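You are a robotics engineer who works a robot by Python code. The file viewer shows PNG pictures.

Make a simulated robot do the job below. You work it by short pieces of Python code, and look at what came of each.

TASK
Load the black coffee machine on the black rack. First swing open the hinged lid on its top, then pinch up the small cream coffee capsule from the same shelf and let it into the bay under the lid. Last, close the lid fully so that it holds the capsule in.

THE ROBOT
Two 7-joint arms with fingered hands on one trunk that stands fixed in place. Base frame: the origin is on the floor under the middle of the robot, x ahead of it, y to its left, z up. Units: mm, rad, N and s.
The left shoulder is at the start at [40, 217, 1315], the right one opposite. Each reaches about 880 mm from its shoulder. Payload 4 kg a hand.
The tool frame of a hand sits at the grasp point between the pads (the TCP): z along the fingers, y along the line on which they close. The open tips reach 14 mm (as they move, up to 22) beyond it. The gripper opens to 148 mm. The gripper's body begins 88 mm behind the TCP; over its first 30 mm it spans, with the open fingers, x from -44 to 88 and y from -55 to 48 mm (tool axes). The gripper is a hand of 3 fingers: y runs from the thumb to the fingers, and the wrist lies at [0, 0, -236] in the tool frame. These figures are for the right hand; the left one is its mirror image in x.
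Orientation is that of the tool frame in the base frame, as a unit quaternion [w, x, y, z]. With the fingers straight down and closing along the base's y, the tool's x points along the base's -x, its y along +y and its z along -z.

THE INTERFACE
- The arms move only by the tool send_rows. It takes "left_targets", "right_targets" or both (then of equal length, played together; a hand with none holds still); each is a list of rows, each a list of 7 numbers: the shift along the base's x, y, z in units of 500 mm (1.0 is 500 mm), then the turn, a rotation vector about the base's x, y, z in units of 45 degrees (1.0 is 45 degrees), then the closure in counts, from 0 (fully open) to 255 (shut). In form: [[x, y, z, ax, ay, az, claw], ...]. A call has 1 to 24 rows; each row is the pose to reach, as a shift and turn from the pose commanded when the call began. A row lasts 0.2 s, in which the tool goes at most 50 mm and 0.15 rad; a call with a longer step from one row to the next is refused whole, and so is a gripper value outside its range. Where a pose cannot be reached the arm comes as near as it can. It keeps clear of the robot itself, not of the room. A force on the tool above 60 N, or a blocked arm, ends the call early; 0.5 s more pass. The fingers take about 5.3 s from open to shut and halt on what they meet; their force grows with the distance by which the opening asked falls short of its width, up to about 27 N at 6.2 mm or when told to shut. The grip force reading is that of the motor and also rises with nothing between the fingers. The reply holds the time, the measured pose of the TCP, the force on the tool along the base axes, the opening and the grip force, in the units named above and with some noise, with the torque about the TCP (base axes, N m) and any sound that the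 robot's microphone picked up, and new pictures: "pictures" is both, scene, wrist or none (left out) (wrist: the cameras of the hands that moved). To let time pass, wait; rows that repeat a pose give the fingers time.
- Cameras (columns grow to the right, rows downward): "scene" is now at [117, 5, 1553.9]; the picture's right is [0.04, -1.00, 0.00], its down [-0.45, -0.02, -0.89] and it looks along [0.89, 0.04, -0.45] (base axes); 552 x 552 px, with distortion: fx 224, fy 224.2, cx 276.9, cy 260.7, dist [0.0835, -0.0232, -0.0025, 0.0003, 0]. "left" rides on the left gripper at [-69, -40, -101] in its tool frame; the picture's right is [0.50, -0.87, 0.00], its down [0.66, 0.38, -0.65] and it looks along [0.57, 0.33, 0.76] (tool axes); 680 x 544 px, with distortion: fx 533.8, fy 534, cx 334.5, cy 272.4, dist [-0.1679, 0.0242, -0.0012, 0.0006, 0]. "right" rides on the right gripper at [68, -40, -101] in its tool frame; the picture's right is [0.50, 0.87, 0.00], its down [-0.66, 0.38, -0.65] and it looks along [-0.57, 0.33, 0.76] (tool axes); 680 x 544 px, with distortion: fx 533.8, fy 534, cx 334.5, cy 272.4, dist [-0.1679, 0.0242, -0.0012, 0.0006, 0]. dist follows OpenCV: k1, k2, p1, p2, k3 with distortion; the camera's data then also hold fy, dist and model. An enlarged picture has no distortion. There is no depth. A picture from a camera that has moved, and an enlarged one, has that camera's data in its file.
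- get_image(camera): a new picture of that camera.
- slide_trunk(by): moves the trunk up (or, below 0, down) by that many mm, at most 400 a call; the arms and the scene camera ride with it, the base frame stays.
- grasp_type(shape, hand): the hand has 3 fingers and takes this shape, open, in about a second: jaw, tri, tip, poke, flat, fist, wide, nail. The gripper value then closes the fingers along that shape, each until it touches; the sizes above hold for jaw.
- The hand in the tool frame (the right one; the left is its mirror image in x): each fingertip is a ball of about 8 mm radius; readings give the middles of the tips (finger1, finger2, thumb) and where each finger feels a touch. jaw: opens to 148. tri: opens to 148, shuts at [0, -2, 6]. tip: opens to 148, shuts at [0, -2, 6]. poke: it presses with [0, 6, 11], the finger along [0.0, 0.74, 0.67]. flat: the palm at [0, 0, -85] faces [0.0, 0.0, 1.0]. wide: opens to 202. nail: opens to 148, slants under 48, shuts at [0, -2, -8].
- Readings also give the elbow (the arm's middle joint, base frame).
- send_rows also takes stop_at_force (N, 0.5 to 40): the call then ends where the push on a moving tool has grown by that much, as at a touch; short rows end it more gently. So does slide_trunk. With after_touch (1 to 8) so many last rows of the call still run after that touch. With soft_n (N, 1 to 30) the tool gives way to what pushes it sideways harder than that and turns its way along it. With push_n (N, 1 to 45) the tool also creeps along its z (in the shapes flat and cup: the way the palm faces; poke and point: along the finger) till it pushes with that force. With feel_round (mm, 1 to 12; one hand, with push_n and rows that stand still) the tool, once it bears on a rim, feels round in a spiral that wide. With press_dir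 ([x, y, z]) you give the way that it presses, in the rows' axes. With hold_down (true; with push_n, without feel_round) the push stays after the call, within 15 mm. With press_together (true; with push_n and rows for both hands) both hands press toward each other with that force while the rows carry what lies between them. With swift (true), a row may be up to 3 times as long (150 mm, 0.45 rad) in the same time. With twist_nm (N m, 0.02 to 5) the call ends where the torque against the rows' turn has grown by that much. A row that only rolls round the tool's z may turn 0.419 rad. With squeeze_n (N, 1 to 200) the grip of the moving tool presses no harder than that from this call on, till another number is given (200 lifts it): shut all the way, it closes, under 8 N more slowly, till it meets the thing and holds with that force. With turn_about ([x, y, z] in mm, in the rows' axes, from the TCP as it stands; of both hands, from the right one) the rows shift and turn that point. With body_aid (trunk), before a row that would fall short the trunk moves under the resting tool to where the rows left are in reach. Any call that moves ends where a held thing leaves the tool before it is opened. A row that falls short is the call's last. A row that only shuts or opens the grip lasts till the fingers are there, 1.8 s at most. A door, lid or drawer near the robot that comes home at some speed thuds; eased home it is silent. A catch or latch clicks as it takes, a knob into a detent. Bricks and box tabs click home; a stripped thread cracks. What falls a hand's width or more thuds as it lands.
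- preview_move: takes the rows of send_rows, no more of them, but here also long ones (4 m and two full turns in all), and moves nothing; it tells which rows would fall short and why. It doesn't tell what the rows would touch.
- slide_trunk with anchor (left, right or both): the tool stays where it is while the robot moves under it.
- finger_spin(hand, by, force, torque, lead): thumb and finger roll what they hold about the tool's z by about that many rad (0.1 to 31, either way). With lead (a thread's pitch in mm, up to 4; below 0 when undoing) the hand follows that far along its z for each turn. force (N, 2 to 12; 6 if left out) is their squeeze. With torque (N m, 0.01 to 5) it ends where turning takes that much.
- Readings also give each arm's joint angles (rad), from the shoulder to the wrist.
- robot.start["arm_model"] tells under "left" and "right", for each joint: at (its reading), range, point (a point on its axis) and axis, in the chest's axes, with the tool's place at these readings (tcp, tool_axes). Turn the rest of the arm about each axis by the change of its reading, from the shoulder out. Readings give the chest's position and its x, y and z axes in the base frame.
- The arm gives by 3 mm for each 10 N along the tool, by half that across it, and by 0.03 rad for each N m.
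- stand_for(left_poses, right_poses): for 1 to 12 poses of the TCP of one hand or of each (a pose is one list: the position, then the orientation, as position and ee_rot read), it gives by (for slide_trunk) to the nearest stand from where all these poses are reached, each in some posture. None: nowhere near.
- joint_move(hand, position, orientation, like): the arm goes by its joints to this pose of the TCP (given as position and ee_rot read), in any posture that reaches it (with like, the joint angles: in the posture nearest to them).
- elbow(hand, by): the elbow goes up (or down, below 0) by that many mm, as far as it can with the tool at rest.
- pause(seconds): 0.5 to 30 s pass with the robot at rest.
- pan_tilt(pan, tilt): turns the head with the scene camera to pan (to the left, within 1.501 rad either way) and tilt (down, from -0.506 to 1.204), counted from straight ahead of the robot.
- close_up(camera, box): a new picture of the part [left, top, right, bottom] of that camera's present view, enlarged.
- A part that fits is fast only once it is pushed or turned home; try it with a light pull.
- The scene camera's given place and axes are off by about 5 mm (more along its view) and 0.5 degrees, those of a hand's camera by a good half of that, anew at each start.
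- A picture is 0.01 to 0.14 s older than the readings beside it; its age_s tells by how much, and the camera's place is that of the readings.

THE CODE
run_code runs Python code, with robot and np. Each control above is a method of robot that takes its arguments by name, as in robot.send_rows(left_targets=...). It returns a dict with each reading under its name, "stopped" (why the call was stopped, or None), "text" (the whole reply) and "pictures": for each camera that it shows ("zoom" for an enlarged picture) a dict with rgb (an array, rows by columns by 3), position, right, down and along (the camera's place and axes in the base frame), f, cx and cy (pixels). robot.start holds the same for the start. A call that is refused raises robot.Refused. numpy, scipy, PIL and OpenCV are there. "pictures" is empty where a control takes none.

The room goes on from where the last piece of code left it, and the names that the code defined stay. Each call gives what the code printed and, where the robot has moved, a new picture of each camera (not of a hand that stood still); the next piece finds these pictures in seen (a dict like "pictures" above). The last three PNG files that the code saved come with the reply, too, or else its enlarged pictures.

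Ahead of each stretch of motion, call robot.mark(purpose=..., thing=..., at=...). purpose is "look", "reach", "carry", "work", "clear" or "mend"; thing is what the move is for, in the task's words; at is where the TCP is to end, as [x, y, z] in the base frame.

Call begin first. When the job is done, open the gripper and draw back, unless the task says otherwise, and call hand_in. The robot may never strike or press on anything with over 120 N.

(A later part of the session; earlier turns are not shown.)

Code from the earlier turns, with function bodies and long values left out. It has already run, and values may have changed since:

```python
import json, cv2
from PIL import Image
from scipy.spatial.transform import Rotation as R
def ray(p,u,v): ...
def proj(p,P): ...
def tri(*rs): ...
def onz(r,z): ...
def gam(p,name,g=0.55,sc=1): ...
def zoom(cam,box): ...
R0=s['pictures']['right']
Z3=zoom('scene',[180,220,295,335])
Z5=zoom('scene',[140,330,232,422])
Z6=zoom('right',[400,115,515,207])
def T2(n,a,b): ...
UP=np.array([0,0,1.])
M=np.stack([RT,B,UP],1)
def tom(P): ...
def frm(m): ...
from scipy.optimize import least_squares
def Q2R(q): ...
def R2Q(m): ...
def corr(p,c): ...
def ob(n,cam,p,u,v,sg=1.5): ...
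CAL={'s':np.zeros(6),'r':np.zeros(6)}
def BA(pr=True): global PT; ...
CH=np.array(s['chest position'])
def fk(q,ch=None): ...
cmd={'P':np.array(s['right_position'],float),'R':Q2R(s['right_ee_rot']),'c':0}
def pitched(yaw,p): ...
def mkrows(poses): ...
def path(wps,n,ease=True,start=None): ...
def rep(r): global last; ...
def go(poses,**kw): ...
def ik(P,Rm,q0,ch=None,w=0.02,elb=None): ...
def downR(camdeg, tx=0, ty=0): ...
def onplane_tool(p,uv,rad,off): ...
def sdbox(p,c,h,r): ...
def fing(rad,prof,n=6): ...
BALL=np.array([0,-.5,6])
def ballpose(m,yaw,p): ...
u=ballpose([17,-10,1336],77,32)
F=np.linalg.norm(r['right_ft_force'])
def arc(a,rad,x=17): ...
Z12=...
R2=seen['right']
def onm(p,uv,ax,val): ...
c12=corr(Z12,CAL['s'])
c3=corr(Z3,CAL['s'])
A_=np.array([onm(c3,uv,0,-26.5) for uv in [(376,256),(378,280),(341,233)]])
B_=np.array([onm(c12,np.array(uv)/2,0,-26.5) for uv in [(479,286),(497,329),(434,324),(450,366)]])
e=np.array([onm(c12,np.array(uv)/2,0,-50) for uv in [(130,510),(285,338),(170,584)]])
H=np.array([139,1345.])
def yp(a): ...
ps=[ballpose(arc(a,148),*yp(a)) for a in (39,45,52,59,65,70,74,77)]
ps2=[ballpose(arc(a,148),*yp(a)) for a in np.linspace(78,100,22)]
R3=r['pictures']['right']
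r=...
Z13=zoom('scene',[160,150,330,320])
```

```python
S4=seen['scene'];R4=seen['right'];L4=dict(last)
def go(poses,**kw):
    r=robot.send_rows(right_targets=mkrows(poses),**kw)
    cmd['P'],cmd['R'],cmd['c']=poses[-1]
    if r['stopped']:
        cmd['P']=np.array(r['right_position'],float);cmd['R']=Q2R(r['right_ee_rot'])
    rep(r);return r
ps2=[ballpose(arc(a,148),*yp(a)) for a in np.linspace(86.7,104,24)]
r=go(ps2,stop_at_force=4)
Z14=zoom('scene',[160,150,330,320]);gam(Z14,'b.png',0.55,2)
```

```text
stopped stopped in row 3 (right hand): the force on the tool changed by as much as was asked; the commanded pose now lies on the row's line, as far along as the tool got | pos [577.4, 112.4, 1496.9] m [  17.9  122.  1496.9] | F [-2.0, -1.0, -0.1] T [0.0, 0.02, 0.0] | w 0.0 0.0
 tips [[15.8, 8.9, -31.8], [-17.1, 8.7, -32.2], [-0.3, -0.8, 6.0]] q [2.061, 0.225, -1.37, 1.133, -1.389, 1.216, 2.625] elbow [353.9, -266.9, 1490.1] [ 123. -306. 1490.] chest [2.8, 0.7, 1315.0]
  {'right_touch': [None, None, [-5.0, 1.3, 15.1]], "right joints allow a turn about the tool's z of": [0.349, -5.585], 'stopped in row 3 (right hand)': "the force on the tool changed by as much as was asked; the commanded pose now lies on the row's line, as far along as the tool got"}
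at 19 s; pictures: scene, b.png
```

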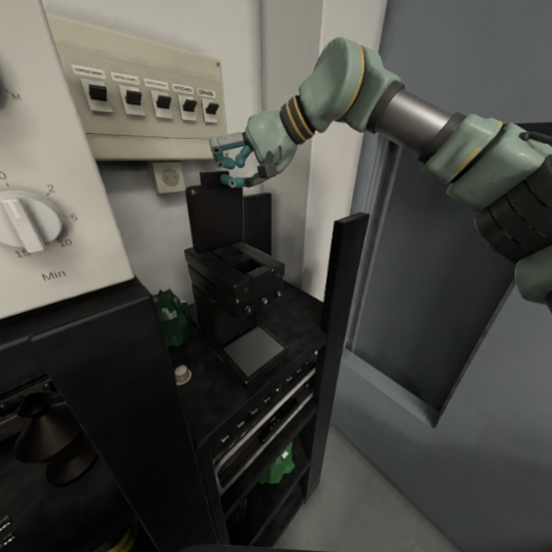

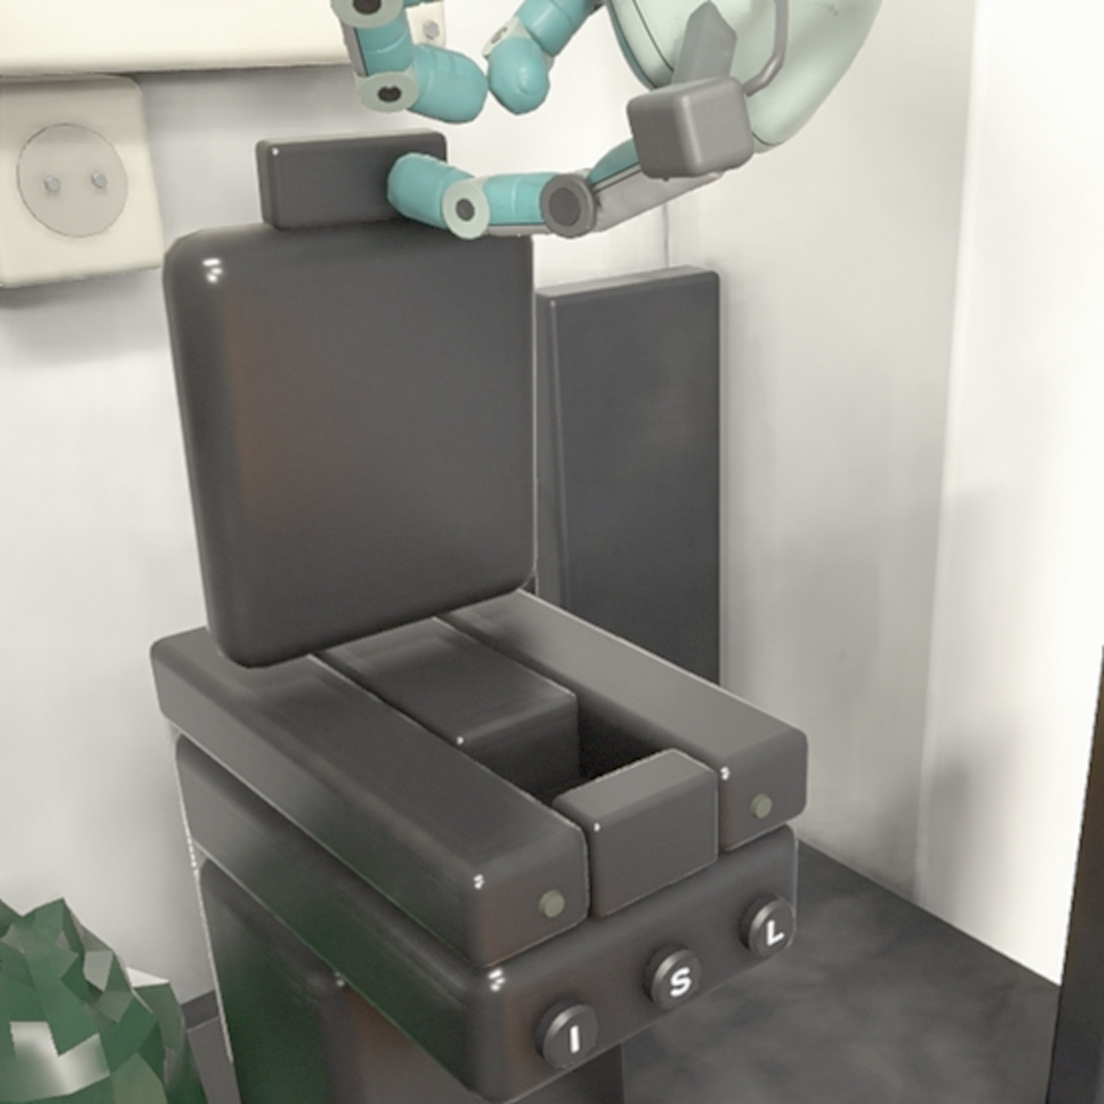

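```python
L5=dict(last)
Z15=zoom('scene',[270,20,552,302])
c15=corr(Z15,CAL['s'])
im=cv2.resize((255*(Z15['rgb']/255.)**0.7).astype(np.uint8),None,fx=2,fy=2,interpolation=cv2.INTER_CUBIC)
p_,r_,pts=fk(L5['right_joint angles']);print(p_,L5['right_position'],pts)
def circ(im,cam,P,rad,col,sc=2):
    d=P-cam['position'];d/=np.linalg.norm(d);a=np.cross(d,UP);a/=np.linalg.norm(a);b=np.cross(d,a)
    t=np.linspace(0,2*np.pi,40)[:,None]
    cv2.polylines(im,[(sc*proj(cam,P+rad*(a*np.cos(t)+b*np.sin(t)))).astype(np.int32)],True,col,1,cv2.LINE_AA)
fa=(pts[4]-pts[5]);fa/=np.linalg.norm(fa)
for d_,rad in [(0,45),(50,38),(90,27),(130,27),(170,42),(210,45),(250,45)]: circ(im,c15,pts[5]+fa*d_,rad,(255,0,0))
circ(im,c15,pts[3],50,(0,0,255));circ(im,c15,pts[6],32,(0,0,255))
Image.fromarray(im).save('a.png')
# capsule and neighbours from the first hand-camera view
c6=corr(Z6,CAL['r']);c0=corr(R0,CAL['r']);c5=corr(Z5,CAL['s'])
def fitc(P):
    A=np.c_[2*P[:,:2],np.ones(len(P))];x=np.linalg.lstsq(A,(P[:,:2]**2).sum(1),rcond=None)[0];return x[:2].round(1),round(2*np.sqrt(x[2]+x[0]**2+x[1]**2),1)
for z in (1075,1080,1085):
    print(z,'flange',fitc(np.array([onm(c6,uv,2,z) for uv in [(252,287),(260,254),(280,228),(308,210),(341,203),(374,206),(400,221),(416,245),(419,275),(258,315),(275,337)]])),fitc(np.array([onm(c5,uv,2,z) for uv in [(297,245),(306,258),(307,276),(300,294),(287,310),(268,322),(248,328),(230,327)]])))
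for z in (1100,1105,1110):
    print(z,'top',fitc(np.array([onm(c6,uv,2,z) for uv in [(298,335),(304,312),(330,288),(357,280),(392,291),(409,320),(401,347),(372,371),(345,377),(312,365)]])),fitc(np.array([onm(c5,uv,2,z) for uv in [(211,250),(218,233),(238,218),(262,214),(279,226),(278,246),(255,266),(228,271),(213,262)]])))
for uv in [(950,150),(975,350),(995,560)]: print('shelf left edge',onm(c0,np.array(uv)/2,2,1079))
for uv in [(905,432),(868,447),(955,447)]: print('green front',[onm(c0,np.array(uv)/2,2,z).round() for z in (1080,1110,1140)])
for uv in [(230,118),(283,88),(190,112)]: print('green front s',[onm(c5,np.array(uv),2,z).round() for z in (1080,1110,1140)])
for uv in [(1163,400),(1140,370),(1128,400),(1112,900),(1150,900)]: print('rack',[onm(c0,np.array(uv)/2,0,x).round() for x in (-186,-191)])
c14=corr(Z14,CAL['s'])
for uv in [(478,882),(152,645),(165,262),(215,640),(480,1090),(205,880),(340,985)]: print('mach left',onm(c14,np.array(uv)/2,0,-57).round())
for uv in [(258,143),(274,145),(264,222),(276,228)]: print('tab',onm(c14,np.array(uv)/2,0,-26.5).round())
Z16=zoom('scene',[130,270,270,410]);gam(Z16,'b.png',0.5,2)
```

```text
[ 575.01   114.462 1499.312] [577.4, 112.4, 1496.9] [[  40.66  -146.384 1314.717]
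 [  40.713 -216.484 1314.741]
 [ 134.869 -240.912 1364.999]
 [ 357.813 -269.159 1490.734]
 [ 420.315 -218.891 1539.44 ]
 [ 506.053  -73.347 1623.923]
 [ 522.097  -29.506 1594.843]]
1075 flange (array([-148. ,  117.5]), np.float64(37.9)) (array([-147.2,  118. ]), np.float64(37.7))
1080 flange (array([-147.5,  114.4]), np.float64(37.6)) (array([-148.1,  113.8]), np.float64(37.3))
1085 flange (array([-146.9,  111.4]), np.float64(37.3)) (array([-149. ,  109.6]), np.float64(37.0))
1100 top (array([-147.7,  116.1]), np.float64(24.2)) (array([-147.5,  116.2]), np.float64(24.7))
1105 top (array([-147.2,  112.9]), np.float64(24.0)) (array([-148.5,  111.9]), np.float64(24.4))
1110 top (array([-146.6,  109.7]), np.float64(23.8)) (array([-149.5,  107.5]), np.float64(24.1))
shelf left edge [-183.297    5.608 1079.   ]
shelf left edge [-183.123  146.196 1079.   ]
shelf left edge [-181.41   339.164 1079.   ]
green front [array([-129.,  199., 1080.]), array([-127.,  177., 1110.]), array([-124.,  154., 1140.])]
green front [array([-102.,  205., 1080.]), array([-101.,  182., 1110.]), array([-100.,  160., 1140.])]
green front [array([-161.,  221., 1080.]), array([-158.,  198., 1110.]), array([-154.,  174., 1140.])]
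green front s [array([-123.,  198., 1080.]), array([-130.,  167., 1110.]), array([-137.,  137., 1140.])]
green front s [array([-100.,  198., 1080.]), array([-108.,  168., 1110.]), array([-117.,  138., 1140.])]
green front s [array([-135.,  213., 1080.]), array([-141.,  181., 1110.]), array([-147.,  150., 1140.])]
rack [array([-186.,  -42., 1414.]), array([-191.,  -32., 1401.])]
rack [array([-186.,  -40., 1393.]), array([-191.,  -29., 1378.])]
rack [array([-186.,  -19., 1380.]), array([-191.,   -7., 1365.])]
rack [array([-186.,  335., 1378.]), array([-191.,  365., 1363.])]
rack [array([-186.,  233., 1435.]), array([-191.,  258., 1423.])]
mach left [ -57.   10. 1334.]
mach left [ -57.  216. 1335.]
mach left [ -57.  148. 1477.]
mach left [ -57.  158. 1356.]
mach left [ -57.   19. 1256.]
mach left [ -57.  208. 1239.]
mach left [ -57.  103. 1247.]
tab [ -26.  143. 1508.]
tab [ -26.  133. 1508.]
tab [ -26.  146. 1486.]
tab [ -26.  138. 1485.]
at 19 s; pictures: a.png, b.png
```

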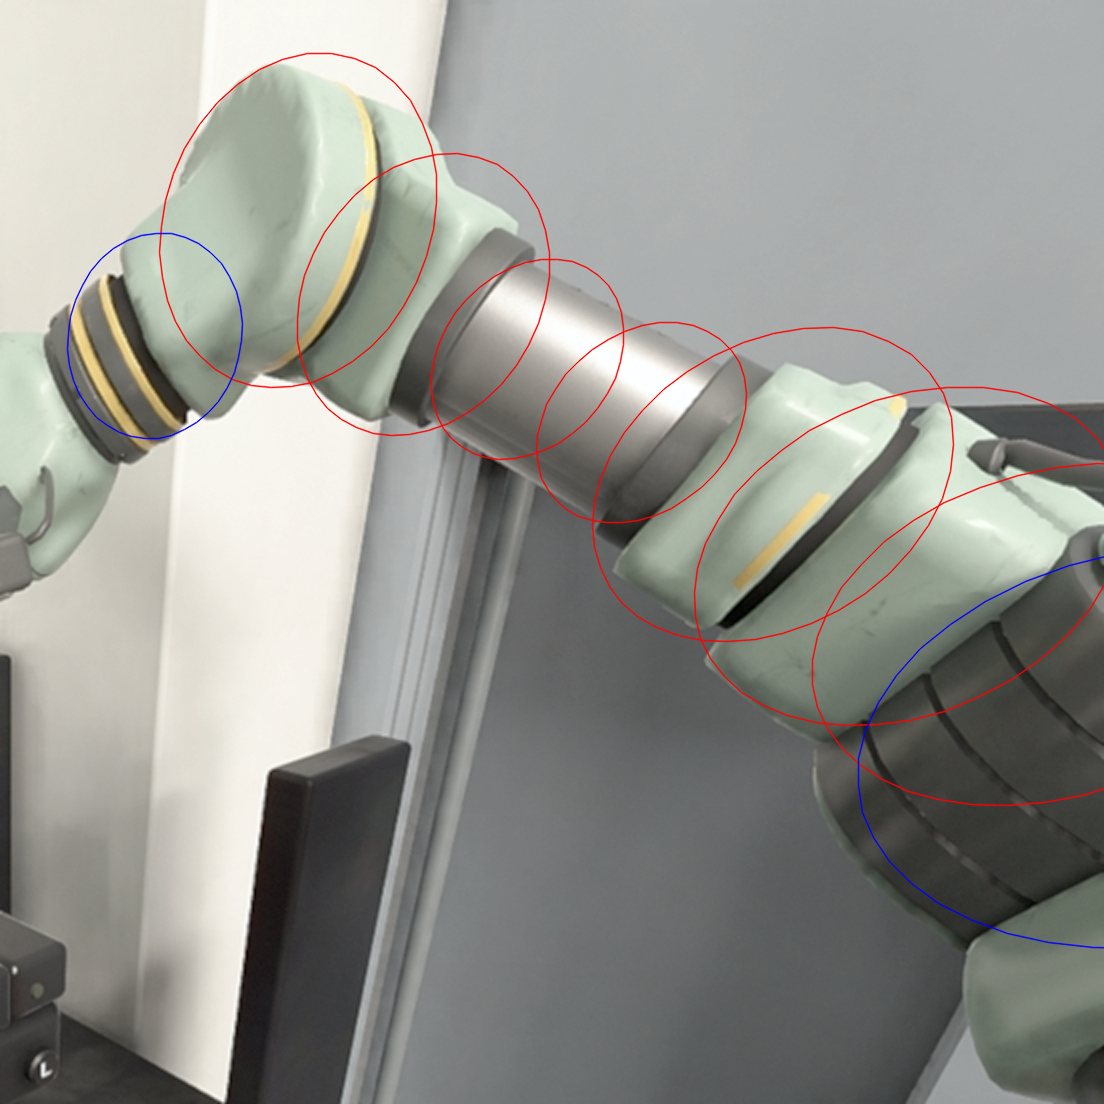

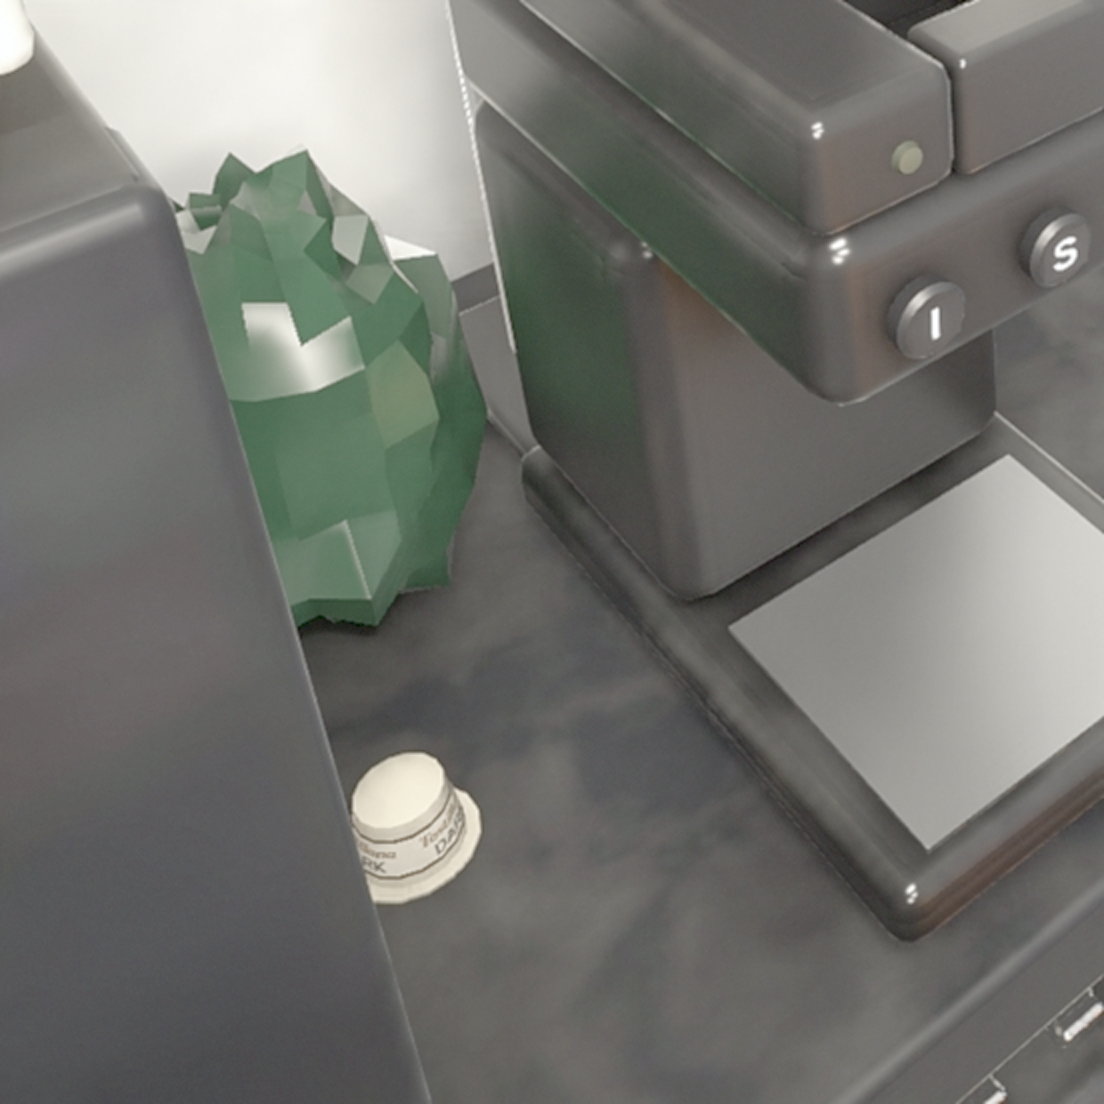

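```python
DIRS=[(.866,.5),(-.866,.5),(0.,-1.)]
def handsph(rad=33):
    S=[]
    prof=[(38,-88),(33+(rad-1)*0.46,-42),(18+(rad-1)*0.75,-13),(rad,6)]
    for d in DIRS:
        S+=[[*p,10] for p in fing(d,prof,3)];S.append([31*d[0],31*d[1],-102,21])
    S+=[[0,0,-118,38],[0,0,-145,31],[0,0,-170,31],[0,0,-195,36],[75,-44,-110,23],[55,-32,-112,20]]
    return np.array(S)
HS=handsph()
def box(lo,hi,r=2): lo=np.array(lo,float);hi=np.array(hi,float);return ((lo+hi)/2,(hi-lo)/2,r)
OB={'lpost':box([-310,-40,0],[-185,-10,1412]),'ltop':box([-900,-25,1365],[-185,340,1420]),'micro':box([-700,-30,1415],[-192,340,1750]),
 'lshelf':box([-900,-25,1030],[-185,340,1085]),'lside':box([-900,-25,1030],[-205,340,1400]),
 'head':box([-58,-4,1250],[64,218,1337],4),'col':box([-58,100,1078],[64,218,1260],6),'base':box([-62,-20,1078],[68,218,1106],4),
 'lid':box([-58,124,1340],[64,168,1488],10),'tab':box([-28,132,1480],[33,147,1510]),'green':box([-185,180,1020],[-68,300,1245],50),
 'rpost':box([195,-42,0],[320,-12,1408]),'panel':box([-300,270,1480],[130,380,1800])}
def spheres(q,ch=None,hs=None):
    hs=HS if hs is None else hs
    p,r_,pts=fk(q,ch);fa=(pts[4]-pts[5]);fa/=np.linalg.norm(fa)
    A=[[*(pts[5]+fa*d_),rad] for d_,rad in [(0,45),(30,40),(55,38),(80,27),(105,27),(130,27),(165,38),(205,44),(250,47)]]+[[*pts[3],58],[*(0.7*pts[3]+0.3*pts[1]),55]]
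    S=np.r_[np.c_[p+hs[:,:3]@r_.T,hs[:,3]],np.array(A)]
    return np.c_[tom(S[:,:3]),S[:,3]]
def clear(q,ch=None,hs=None):
    S=spheres(q,ch,hs);return {k:float((sdbox(S[:,:3],*b)-S[:,3]).min()) for k,b in OB.items()}
def worst(c,n=3): return [(k,round(v)) for k,v in sorted(c.items(),key=lambda a:a[1])[:n]]
def jac(q):
    p,r_,pts=fk(q);J=np.zeros((6,7))
    for i in range(7):
        dq=np.array(q,float);dq[i]+=1e-5;p2,r2,_=fk(dq);J[:3,i]=(p2-p)/1e-5;J[3:,i]=R.from_matrix(r2@r_.T).as_rotvec()/1e-5
    return J
# how the robot's own IK compares with least joint change
q=np.array([1.803,0.695,-1.374,1.925,-1.461,0.951,2.812])
for a in np.linspace(0,86,15): q,e=ik(*ballpose(arc(a,148),*yp(a))[:2],q)
print(q,L5['right_joint angles'])
def ikq2(P,Rm,q0,q2,ch=None):
    def f(q):
        p,r_,pts=fk(q,ch);return np.r_[p-P,300*R.from_matrix(r_@Rm.T).as_rotvec(),100*(q[1]-q2),0.05*(q-q0)]
    o=least_squares(f,q0);return o.x,np.linalg.norm(o.fun[:7])
G=frm([-148,115,1102])
for dz in (0,20):
  for ty in (5,10,15,20):
    for tx in (2,5):
        for q2 in (-0.28,-0.33,-0.38):
            q,e=ikq2(G,downR(0,tx,ty),np.array([2.0,-.35,-2.3,1.3,-1.5,1.3,2.5]),q2,CH+[0,0,dz])
            print(dz,ty,tx,q.round(2),round(e,1),tom(fk(q,CH+[0,0,dz])[2][3]).round(),worst(clear(q,CH+[0,0,dz])))
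```

```text
[ 2.055  0.221 -1.374  1.116 -1.382  1.22   2.597] [2.061, 0.225, -1.37, 1.133, -1.389, 1.216, 2.625]
0 5 2 [ 1.62 -0.33 -1.57  1.1  -2.1   1.79  2.18] 5.1 [   2. -149. 1333.] [('head', -16), ('lshelf', 5), ('lside', 8)]
0 5 2 [ 1.62 -0.34 -1.57  1.09 -2.1   1.79  2.17] 0.6 [  -1. -148. 1333.] [('head', -16), ('lshelf', 4), ('lside', 7)]
0 5 2 [ 1.87 -0.38 -1.95  1.09 -1.5   1.42  2.25] 0.0 [ -22. -151. 1400.] [('lshelf', 4), ('lside', 7), ('ltop', 9)]
0 5 5 [ 1.62 -0.31 -1.57  1.1  -2.04  1.75  2.17] 3.2 [   8. -152. 1332.] [('head', -18), ('lshelf', 5), ('lside', 10)]
0 5 5 [ 1.76 -0.33 -1.79  1.09 -1.7   1.53  2.22] 0.0 [  -2. -152. 1372.] [('head', -5), ('lshelf', 5), ('lside', 9)]
0 5 5 [ 1.91 -0.38 -2.04  1.09 -1.32  1.32  2.21] 0.0 [ -23. -153. 1411.] [('lshelf', 5), ('lside', 9), ('head', 11)]
0 10 2 [ 1.66 -0.28 -1.63  1.23 -2.04  1.64  2.33] 0.0 [  17. -157. 1344.] [('head', -11), ('lshelf', 3), ('lside', 7)]
0 10 2 [ 1.89 -0.33 -1.96  1.23 -1.53  1.27  2.4 ] 0.0 [  -7. -159. 1411.] [('lshelf', 3), ('lside', 7), ('ltop', 11)]
0 10 2 [ 2.   -0.38 -2.11  1.23 -1.26  1.12  2.37] 0.0 [ -29. -160. 1438.] [('lshelf', 3), ('lside', 7), ('ltop', 11)]
0 10 5 [ 1.8  -0.28 -1.83  1.23 -1.68  1.37  2.37] 0.0 [  14. -161. 1384.] [('head', -4), ('lshelf', 4), ('lside', 9)]
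0 10 5 [ 1.94 -0.33 -2.03  1.23 -1.35  1.16  2.36] 0.0 [  -8. -162. 1423.] [('lshelf', 4), ('head', 9), ('lside', 9)]
0 10 5 [ 2.03 -0.38 -2.17  1.23 -1.1   1.04  2.3 ] 0.0 [ -30. -163. 1445.] [('lshelf', 4), ('lside', 9), ('head', 15)]
0 15 2 [ 1.89 -0.28 -1.93  1.35 -1.63  1.18  2.55] 0.0 [  10. -167. 1413.] [('lshelf', 2), ('lside', 7), ('head', 13)]
0 15 2 [ 2.   -0.33 -2.08  1.35 -1.39  1.01  2.54] 0.0 [ -13. -168. 1443.] [('lshelf', 2), ('lside', 7), ('ltop', 13)]
0 15 2 [ 2.09 -0.38 -2.2   1.35 -1.17  0.88  2.49] 0.0 [ -35. -168. 1462.] [('lshelf', 2), ('lside', 7), ('ltop', 13)]
0 15 5 [ 1.94 -0.28 -2.01  1.35 -1.46  1.05  2.52] 0.0 [   7. -170. 1426.] [('lshelf', 3), ('head', 5), ('lside', 9)]
0 15 5 [ 2.03 -0.33 -2.14  1.35 -1.22  0.91  2.48] 0.0 [ -15. -170. 1451.] [('lshelf', 3), ('lside', 9), ('head', 12)]
0 15 5 [ 2.11 -0.38 -2.25  1.35 -1.    0.81  2.4 ] 0.0 [ -36. -171. 1467.] [('lshelf', 3), ('lside', 9), ('head', 18)]
0 20 2 [ 1.99 -0.28 -2.05  1.46 -1.57  0.94  2.72] 0.0 [   4. -174. 1441.] [('lshelf', 1), ('lside', 7), ('head', 15)]
0 20 2 [ 2.08 -0.33 -2.16  1.46 -1.37  0.8   2.7 ] 0.0 [ -19. -175. 1463.] [('lshelf', 1), ('lside', 7), ('ltop', 17)]
0 20 2 [ 2.15 -0.38 -2.25  1.46 -1.17  0.69  2.65] 0.0 [ -41. -175. 1479.] [('lshelf', 1), ('lside', 7), ('ltop', 17)]
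0 20 5 [ 2.02 -0.28 -2.11  1.46 -1.41  0.83  2.68] 0.0 [   2. -177. 1450.] [('lshelf', 2), ('head', 7), ('lside', 9)]
0 20 5 [ 2.1  -0.33 -2.21  1.46 -1.21  0.71  2.63] 0.0 [ -20. -177. 1470.] [('lshelf', 2), ('lside', 9), ('head', 13)]
0 20 5 [ 2.16 -0.38 -2.3   1.46 -0.99  0.61  2.54] 0.0 [ -41. -177. 1483.] [('lshelf', 2), ('lside', 9), ('head', 18)]
20 5 2 [ 1.58 -0.33 -1.57  1.11 -2.14  1.78  2.19] 5.1 [   2. -149. 1336.] [('head', -16), ('lshelf', 5), ('lside', 8)]
20 5 2 [ 1.58 -0.33 -1.57  1.09 -2.14  1.79  2.18] 0.5 [  -0. -148. 1336.] [('head', -16), ('lshelf', 4), ('lside', 7)]
20 5 2 [ 1.82 -0.38 -1.95  1.09 -1.55  1.4   2.27] 0.0 [ -19. -148. 1405.] [('lshelf', 4), ('lside', 7), ('ltop', 9)]
20 5 5 [ 1.57 -0.31 -1.57  1.1  -2.08  1.74  2.18] 3.2 [   8. -152. 1336.] [('head', -18), ('lshelf', 5), ('lside', 10)]
20 5 5 [ 1.72 -0.33 -1.79  1.09 -1.74  1.52  2.24] 0.0 [   0. -151. 1376.] [('head', -4), ('lshelf', 5), ('lside', 9)]
20 5 5 [ 1.86 -0.38 -2.04  1.09 -1.36  1.3   2.23] 0.0 [ -20. -150. 1417.] [('lshelf', 5), ('lside', 9), ('head', 11)]
20 10 2 [ 1.61 -0.28 -1.63  1.23 -2.08  1.63  2.34] 0.0 [  18. -156. 1347.] [('head', -11), ('lshelf', 3), ('lside', 7)]
20 10 2 [ 1.84 -0.33 -1.96  1.23 -1.58  1.26  2.42] 0.0 [  -4. -156. 1414.] [('lshelf', 3), ('lside', 7), ('ltop', 11)]
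20 10 2 [ 1.95 -0.38 -2.11  1.23 -1.32  1.1   2.4 ] 0.0 [ -25. -156. 1442.] [('lshelf', 3), ('lside', 7), ('ltop', 11)]
20 10 5 [ 1.75 -0.28 -1.83  1.23 -1.73  1.36  2.39] 0.0 [  16. -159. 1388.] [('head', -4), ('lshelf', 4), ('lside', 9)]
20 10 5 [ 1.89 -0.33 -2.03  1.23 -1.4   1.15  2.39] 0.0 [  -5. -159. 1427.] [('lshelf', 4), ('head', 8), ('lside', 9)]
20 10 5 [ 1.98 -0.38 -2.17  1.23 -1.16  1.02  2.34] 0.0 [ -26. -158. 1450.] [('lshelf', 4), ('lside', 9), ('head', 15)]
20 15 2 [ 1.84 -0.28 -1.93  1.35 -1.7   1.18  2.58] 0.0 [  13. -163. 1415.] [('lshelf', 2), ('lside', 7), ('head', 12)]
20 15 2 [ 1.95 -0.33 -2.08  1.35 -1.45  1.    2.58] 0.0 [  -9. -163. 1446.] [('lshelf', 2), ('lside', 7), ('ltop', 13)]
20 15 2 [ 2.03 -0.38 -2.2   1.35 -1.24  0.87  2.54] 0.0 [ -30. -163. 1466.] [('lshelf', 2), ('lside', 7), ('ltop', 13)]
20 15 5 [ 1.89 -0.28 -2.01  1.35 -1.52  1.05  2.55] 0.0 [  11. -166. 1429.] [('lshelf', 3), ('head', 4), ('lside', 9)]
20 15 5 [ 1.98 -0.33 -2.14  1.35 -1.29  0.9   2.52] 0.0 [ -10. -166. 1455.] [('lshelf', 3), ('lside', 9), ('head', 11)]
20 15 5 [ 2.06 -0.38 -2.25  1.35 -1.08  0.8   2.45] 0.0 [ -31. -165. 1472.] [('lshelf', 3), ('lside', 9), ('head', 17)]
20 20 2 [ 1.93 -0.28 -2.05  1.46 -1.64  0.95  2.76] 0.0 [   9. -170. 1443.] [('lshelf', 1), ('lside', 7), ('head', 14)]
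20 20 2 [ 2.02 -0.33 -2.16  1.46 -1.45  0.8   2.75] 0.0 [ -13. -169. 1466.] [('lshelf', 1), ('lside', 7), ('ltop', 17)]
20 20 2 [ 2.09 -0.38 -2.25  1.46 -1.26  0.68  2.71] 0.0 [ -35. -169. 1483.] [('lshelf', 1), ('lside', 7), ('ltop', 17)]
20 20 5 [ 1.97 -0.28 -2.11  1.46 -1.49  0.83  2.72] 0.0 [   7. -172. 1453.] [('lshelf', 2), ('head', 6), ('lside', 9)]
20 20 5 [ 2.05 -0.33 -2.21  1.46 -1.29  0.7   2.68] 0.0 [ -14. -172. 1473.] [('lshelf', 2), ('lside', 9), ('head', 12)]
20 20 5 [ 2.11 -0.38 -2.3   1.46 -1.09  0.6   2.61] 0.0 [ -35. -171. 1488.] [('lshelf', 2), ('lside', 9), ('head', 17)]
at 19 s; pictures: none, as the robot has not moved
```

```python
Rg=downR(0,3,12)
W=[(frm([-30,-5,1470]),downR(0,8,22),0),(frm([-112,25,1410]),downR(0,4,18),170),(frm([-128,65,1300]),downR(0,3,14),175),(frm([-137,102,1180]),Rg,175)]
down_=path(W[1:],20,ease=False,start=W[0])+path([(frm([-146,113,1130]),Rg,175),(G,Rg,175)],6,ease=False,start=W[-1])
q,e=ikq2(G,Rg,np.array([2.0,-.35,-2.3,1.3,-1.5,1.3,2.5]),-0.355)
for P,Rm,c in down_[::-1]+[W[0]]:
    q,e=ik(P,Rm,q);print(tom(P).round(),round(c),q.round(2),round(e,1),tom(fk(q)[2][3]).round(),worst(clear(q,hs=handsph(82-74*c/255))))
qA=q.copy()
back=(frm([12,75,1500]),cmd['R'],0)
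q=np.array(last['right_joint angles'])
for P,Rm,c in path([back],3): q,e=ik(P,Rm,q)
for t in np.linspace(0,1,8):
    qq=q+(qA-q)*t;print('jm',tom(fk(qq)[0]).round(),worst(clear(qq),2))
```

```text
[-148.  115. 1102.] 175 [ 2.01 -0.35 -2.11  1.28 -1.27  1.05  2.42] 0.0 [ -21. -164. 1441.] [('lshelf', 4), ('lside', 8), ('ltop', 15)]
[-147.  114. 1115.] 175 [ 2.03 -0.35 -2.09  1.28 -1.26  1.07  2.4 ] 0.0 [ -21. -168. 1449.] [('lside', 9), ('ltop', 9), ('lshelf', 16)]
[-146.  113. 1129.] 175 [ 2.05 -0.34 -2.08  1.28 -1.25  1.1   2.39] 0.0 [ -20. -171. 1457.] [('ltop', 7), ('lside', 10), ('green', 20)]
[-144.  111. 1142.] 175 [ 2.07 -0.32 -2.07  1.28 -1.24  1.12  2.37] 0.0 [ -19. -175. 1465.] [('ltop', 8), ('lside', 12), ('green', 22)]
[-142.  109. 1155.] 175 [ 2.1  -0.31 -2.05  1.29 -1.24  1.14  2.35] 0.0 [ -17. -180. 1473.] [('ltop', 10), ('lside', 14), ('green', 25)]
[-140.  105. 1167.] 175 [ 2.12 -0.29 -2.04  1.3  -1.23  1.16  2.34] 0.0 [ -15. -185. 1481.] [('ltop', 13), ('lside', 17), ('micro', 22)]
[-137.  102. 1180.] 175 [ 2.14 -0.28 -2.03  1.31 -1.22  1.18  2.32] 0.0 [ -13. -190. 1489.] [('ltop', 15), ('lside', 19), ('micro', 23)]
[-135.   97. 1196.] 175 [ 2.17 -0.26 -2.01  1.32 -1.21  1.2   2.32] 0.0 [ -11. -198. 1500.] [('ltop', 18), ('lside', 21), ('micro', 24)]
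[-134.   92. 1213.] 175 [ 2.2  -0.24 -2.    1.34 -1.2   1.22  2.3 ] 0.0 [  -9. -206. 1510.] [('head', 23), ('lside', 23), ('ltop', 23)]
[-132.   87. 1229.] 175 [ 2.23 -0.22 -1.98  1.35 -1.19  1.24  2.29] 0.0 [  -7. -213. 1520.] [('head', 21), ('lside', 24), ('ltop', 25)]
[-131.   82. 1246.] 175 [ 2.26 -0.2  -1.97  1.35 -1.18  1.26  2.28] 0.0 [  -6. -221. 1529.] [('ltop', 19), ('head', 20), ('lside', 26)]
[-129.   77. 1262.] 175 [ 2.29 -0.18 -1.95  1.36 -1.18  1.29  2.26] 0.0 [  -5. -229. 1538.] [('ltop', 14), ('head', 19), ('lside', 27)]
[-129.   72. 1279.] 175 [ 2.31 -0.17 -1.94  1.36 -1.17  1.31  2.24] 0.0 [  -5. -237. 1547.] [('ltop', 14), ('head', 18), ('lside', 28)]
[-128.   66. 1297.] 175 [ 2.34 -0.15 -1.92  1.36 -1.16  1.34  2.23] 0.0 [  -6. -245. 1556.] [('ltop', 14), ('head', 18), ('micro', 27)]
[-128.   60. 1314.] 174 [ 2.37 -0.13 -1.91  1.36 -1.15  1.37  2.21] 0.0 [  -5. -254. 1565.] [('ltop', 14), ('head', 20), ('micro', 22)]
[-128.   54. 1332.] 174 [ 2.4  -0.11 -1.89  1.36 -1.14  1.39  2.2 ] 0.0 [  -5. -264. 1573.] [('ltop', 9), ('micro', 22), ('head', 24)]
[-127.   48. 1349.] 173 [ 2.42 -0.09 -1.88  1.36 -1.13  1.42  2.18] 0.0 [  -5. -273. 1581.] [('ltop', 9), ('lpost', 22), ('micro', 23)]
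[-126.   42. 1366.] 172 [ 2.45 -0.07 -1.87  1.36 -1.13  1.44  2.16] 0.0 [  -5. -282. 1588.] [('ltop', 10), ('lpost', 18), ('micro', 21)]
[-123.   36. 1382.] 171 [ 2.47 -0.05 -1.86  1.35 -1.12  1.47  2.14] 0.0 [  -4. -291. 1594.] [('ltop', 13), ('lpost', 18), ('micro', 20)]
[-118.   30. 1397.] 171 [ 2.49 -0.03 -1.85  1.34 -1.12  1.49  2.11] 0.0 [  -2. -300. 1599.] [('ltop', 20), ('lpost', 23), ('micro', 25)]
[-112.   25. 1411.] 168 [ 2.5  -0.01 -1.85  1.33 -1.11  1.52  2.08] 0.0 [   1. -309. 1603.] [('ltop', 28), ('lpost', 31), ('micro', 32)]
[-102.   19. 1423.] 140 [ 2.51  0.02 -1.85  1.32 -1.11  1.54  2.05] 0.0 [   7. -317. 1605.] [('ltop', 34), ('lpost', 37), ('micro', 38)]
[ -90.   14. 1434.] 112 [ 2.51  0.05 -1.85  1.31 -1.11  1.56  2.02] 0.0 [  15. -326. 1607.] [('ltop', 41), ('lpost', 43), ('micro', 45)]
[ -77.    9. 1444.] 84 [ 2.52  0.08 -1.85  1.3  -1.11  1.58  1.98] 0.0 [  22. -334. 1607.] [('ltop', 49), ('lpost', 52), ('micro', 54)]
[ -62.    4. 1453.] 56 [ 2.51  0.11 -1.86  1.29 -1.11  1.6   1.94] 0.0 [  31. -342. 1606.] [('lid', 47), ('ltop', 59), ('micro', 62)]
[ -46.   -0. 1462.] 28 [ 2.51  0.14 -1.86  1.27 -1.12  1.63  1.89] 0.0 [  39. -349. 1605.] [('lid', 44), ('tab', 54), ('micro', 71)]
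[ -30.   -5. 1470.] 0 [ 2.51  0.17 -1.87  1.24 -1.12  1.65  1.84] 0.0 [  46. -356. 1604.] [('lid', 43), ('tab', 49), ('micro', 81)]
jm [  12.   75. 1500.] [('tab', 23), ('lid', 28)]
jm [   0.   68. 1490.] [('lid', 26), ('tab', 28)]
jm [  -9.   59. 1481.] [('lid', 29), ('tab', 35)]
jm [ -16.   49. 1475.] [('lid', 37), ('tab', 44)]
jm [ -21.   37. 1470.] [('lid', 47), ('tab', 55)]
jm [ -25.   24. 1468.] [('lid', 59), ('tab', 67)]
jm [ -28.   10. 1468.] [('lid', 72), ('tab', 80)]
jm [ -30.   -5. 1470.] [('lid', 86), ('tab', 93)]
at 19 s; pictures: none, as the robot has not moved
```

```python
robot.mark(purpose='clear',thing='hinged lid',at=back[0].tolist())
r=go(path([back],3))
```

```text
stopped None | pos [540.2, 84.6, 1499.4] m [  10.7   76.1 1499.4] | F [0.6, 1.1, 0.2] T [0.0, 0.03, 0.05] | w 0.0 0.0
 tips [[15.8, 8.9, -31.8], [-17.1, 8.7, -32.2], [-0.3, -0.8, 6.0]] q [2.084, 0.358, -1.361, 1.363, -1.407, 1.182, 2.756] elbow [344.3, -317.5, 1495.4] [ 151. -348. 1495.] chest [3.2, 1.1, 1315.0]
  {"right joints allow a turn about the tool's z of": [0.175, -5.76]}
at 21 s; pictures: scene, right
```

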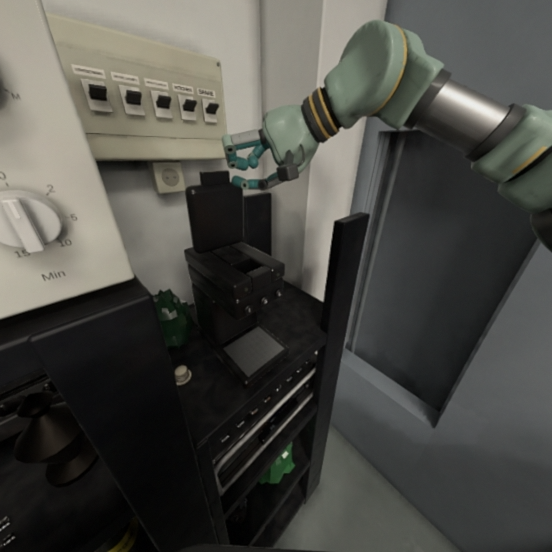

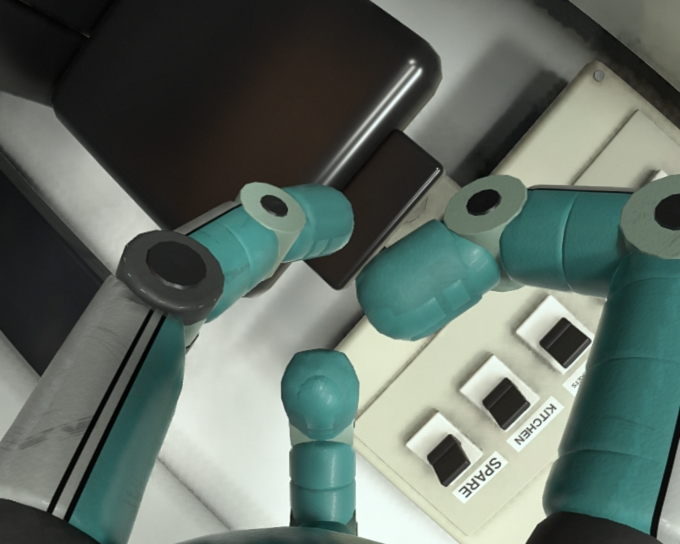

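```python
R5=seen['right']
robot.mark(purpose='reach',thing='cream coffee capsule',at=G.tolist())
r=robot.joint_move(hand='right',position=W[0][0].tolist(),orientation=R2Q(W[0][1]).tolist(),like=qA.tolist());rep(r)
cmd['P'],cmd['R']=W[0][0],W[0][1]
r=robot.grasp_type(shape='tip',hand='right');rep(r)
print(qA)
```

```text
stopped None | pos [453.7, 55.3, 1469.2] m [ -30.8   -5.3 1469.2] | F [-0.4, -0.1, 0.1] T [0.0, -0.02, 0.01] | w 0.0 0.1
 tips [[15.8, 8.9, -31.8], [-17.1, 8.7, -32.2], [-0.3, -0.8, 6.0]] q [2.51, 0.175, -1.857, 1.255, -1.129, 1.655, 1.848] elbow [262.5, -251.5, 1604.0] [  47. -358. 1604.] chest [2.8, 1.5, 1314.6]
stopped None | pos [453.3, 55.7, 1469.4] m [ -31.3   -5.3 1469.4] | F [-0.6, 0.7, -0.2] T [0.0, -0.02, 0.02] | w 145.9 0.0
 tips [[67.6, 38.8, 7.5], [-67.7, 40.0, 7.0], [0.1, -80.0, 7.2]] q [2.512, 0.175, -1.855, 1.255, -1.129, 1.653, 1.852] elbow [262.5, -251.5, 1604.0] [  47. -358. 1604.] chest [2.8, 1.5, 1314.7]
[ 2.509  0.169 -1.868  1.244 -1.12   1.652  1.842]
at 24 s; pictures: scene, right
```

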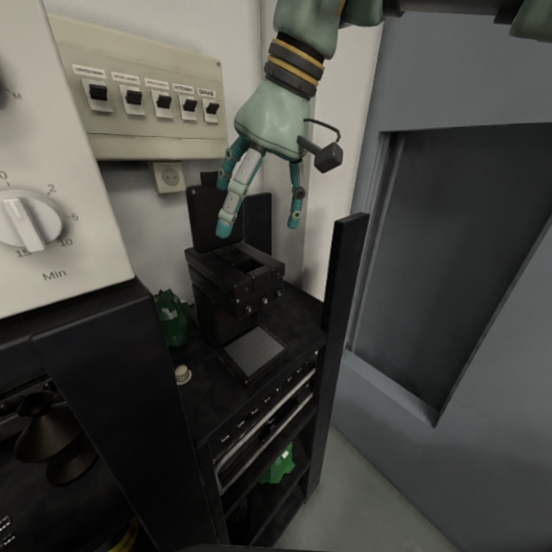

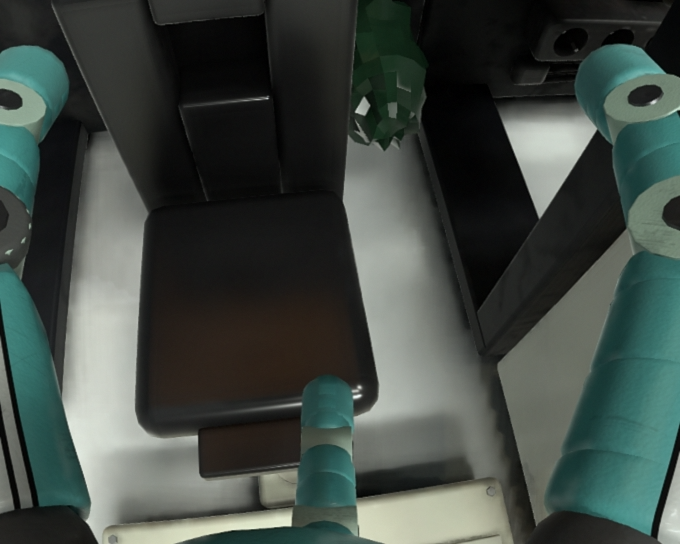

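```python
R6=seen['right'];S6=seen['scene'];L6=dict(last)
def drawbox(im,cam,b,col,sc=2):
    c,h,_=b
    for ax in range(3):
        o=[i for i in range(3) if i!=ax]
        for s1 in(-1,1):
            for s2 in(-1,1):
                P=np.tile(c,(60,1)).astype(float);P[:,o[0]]+=s1*h[o[0]];P[:,o[1]]+=s2*h[o[1]];P[:,ax]+=np.linspace(-1,1,60)*h[ax]
                P=frm(P);d=P-cam['position'];ok=(d@cam['along'])/np.linalg.norm(d,axis=1)>0.65
                if ok.sum()>1: cv2.polylines(im,[(sc*proj(cam,P[ok])).astype(np.int32)],False,col,1,cv2.LINE_AA)
def big(p,g=0.5): return cv2.resize((255*(p['rgb']/255.)**g).astype(np.uint8),None,fx=2,fy=2,interpolation=cv2.INTER_CUBIC)
BAY=box([-19,28,1305],[28,80,1336.5])
im=big(R6);c6r=corr(R6,CAL['r'])
drawbox(im,c6r,BAY,(255,0,0));drawbox(im,c6r,OB['ltop'],(255,255,0));drawbox(im,c6r,OB['tab'],(0,255,0))
Image.fromarray(im).save('a.png')
Z17=zoom('scene',[190,40,390,240]);im=big(Z17,0.7);c17=corr(Z17,CAL['s'])
Rt=Q2R(L6['right_ee_rot']);Pt=np.array(L6['right_position'])
for sp in handsph(80): circ(im,c17,Pt+Rt@sp[:3],sp[3],(255,0,0))
Image.fromarray(im).save('b.png')
```

```text
at 24 s; pictures: a.png, b.png
```

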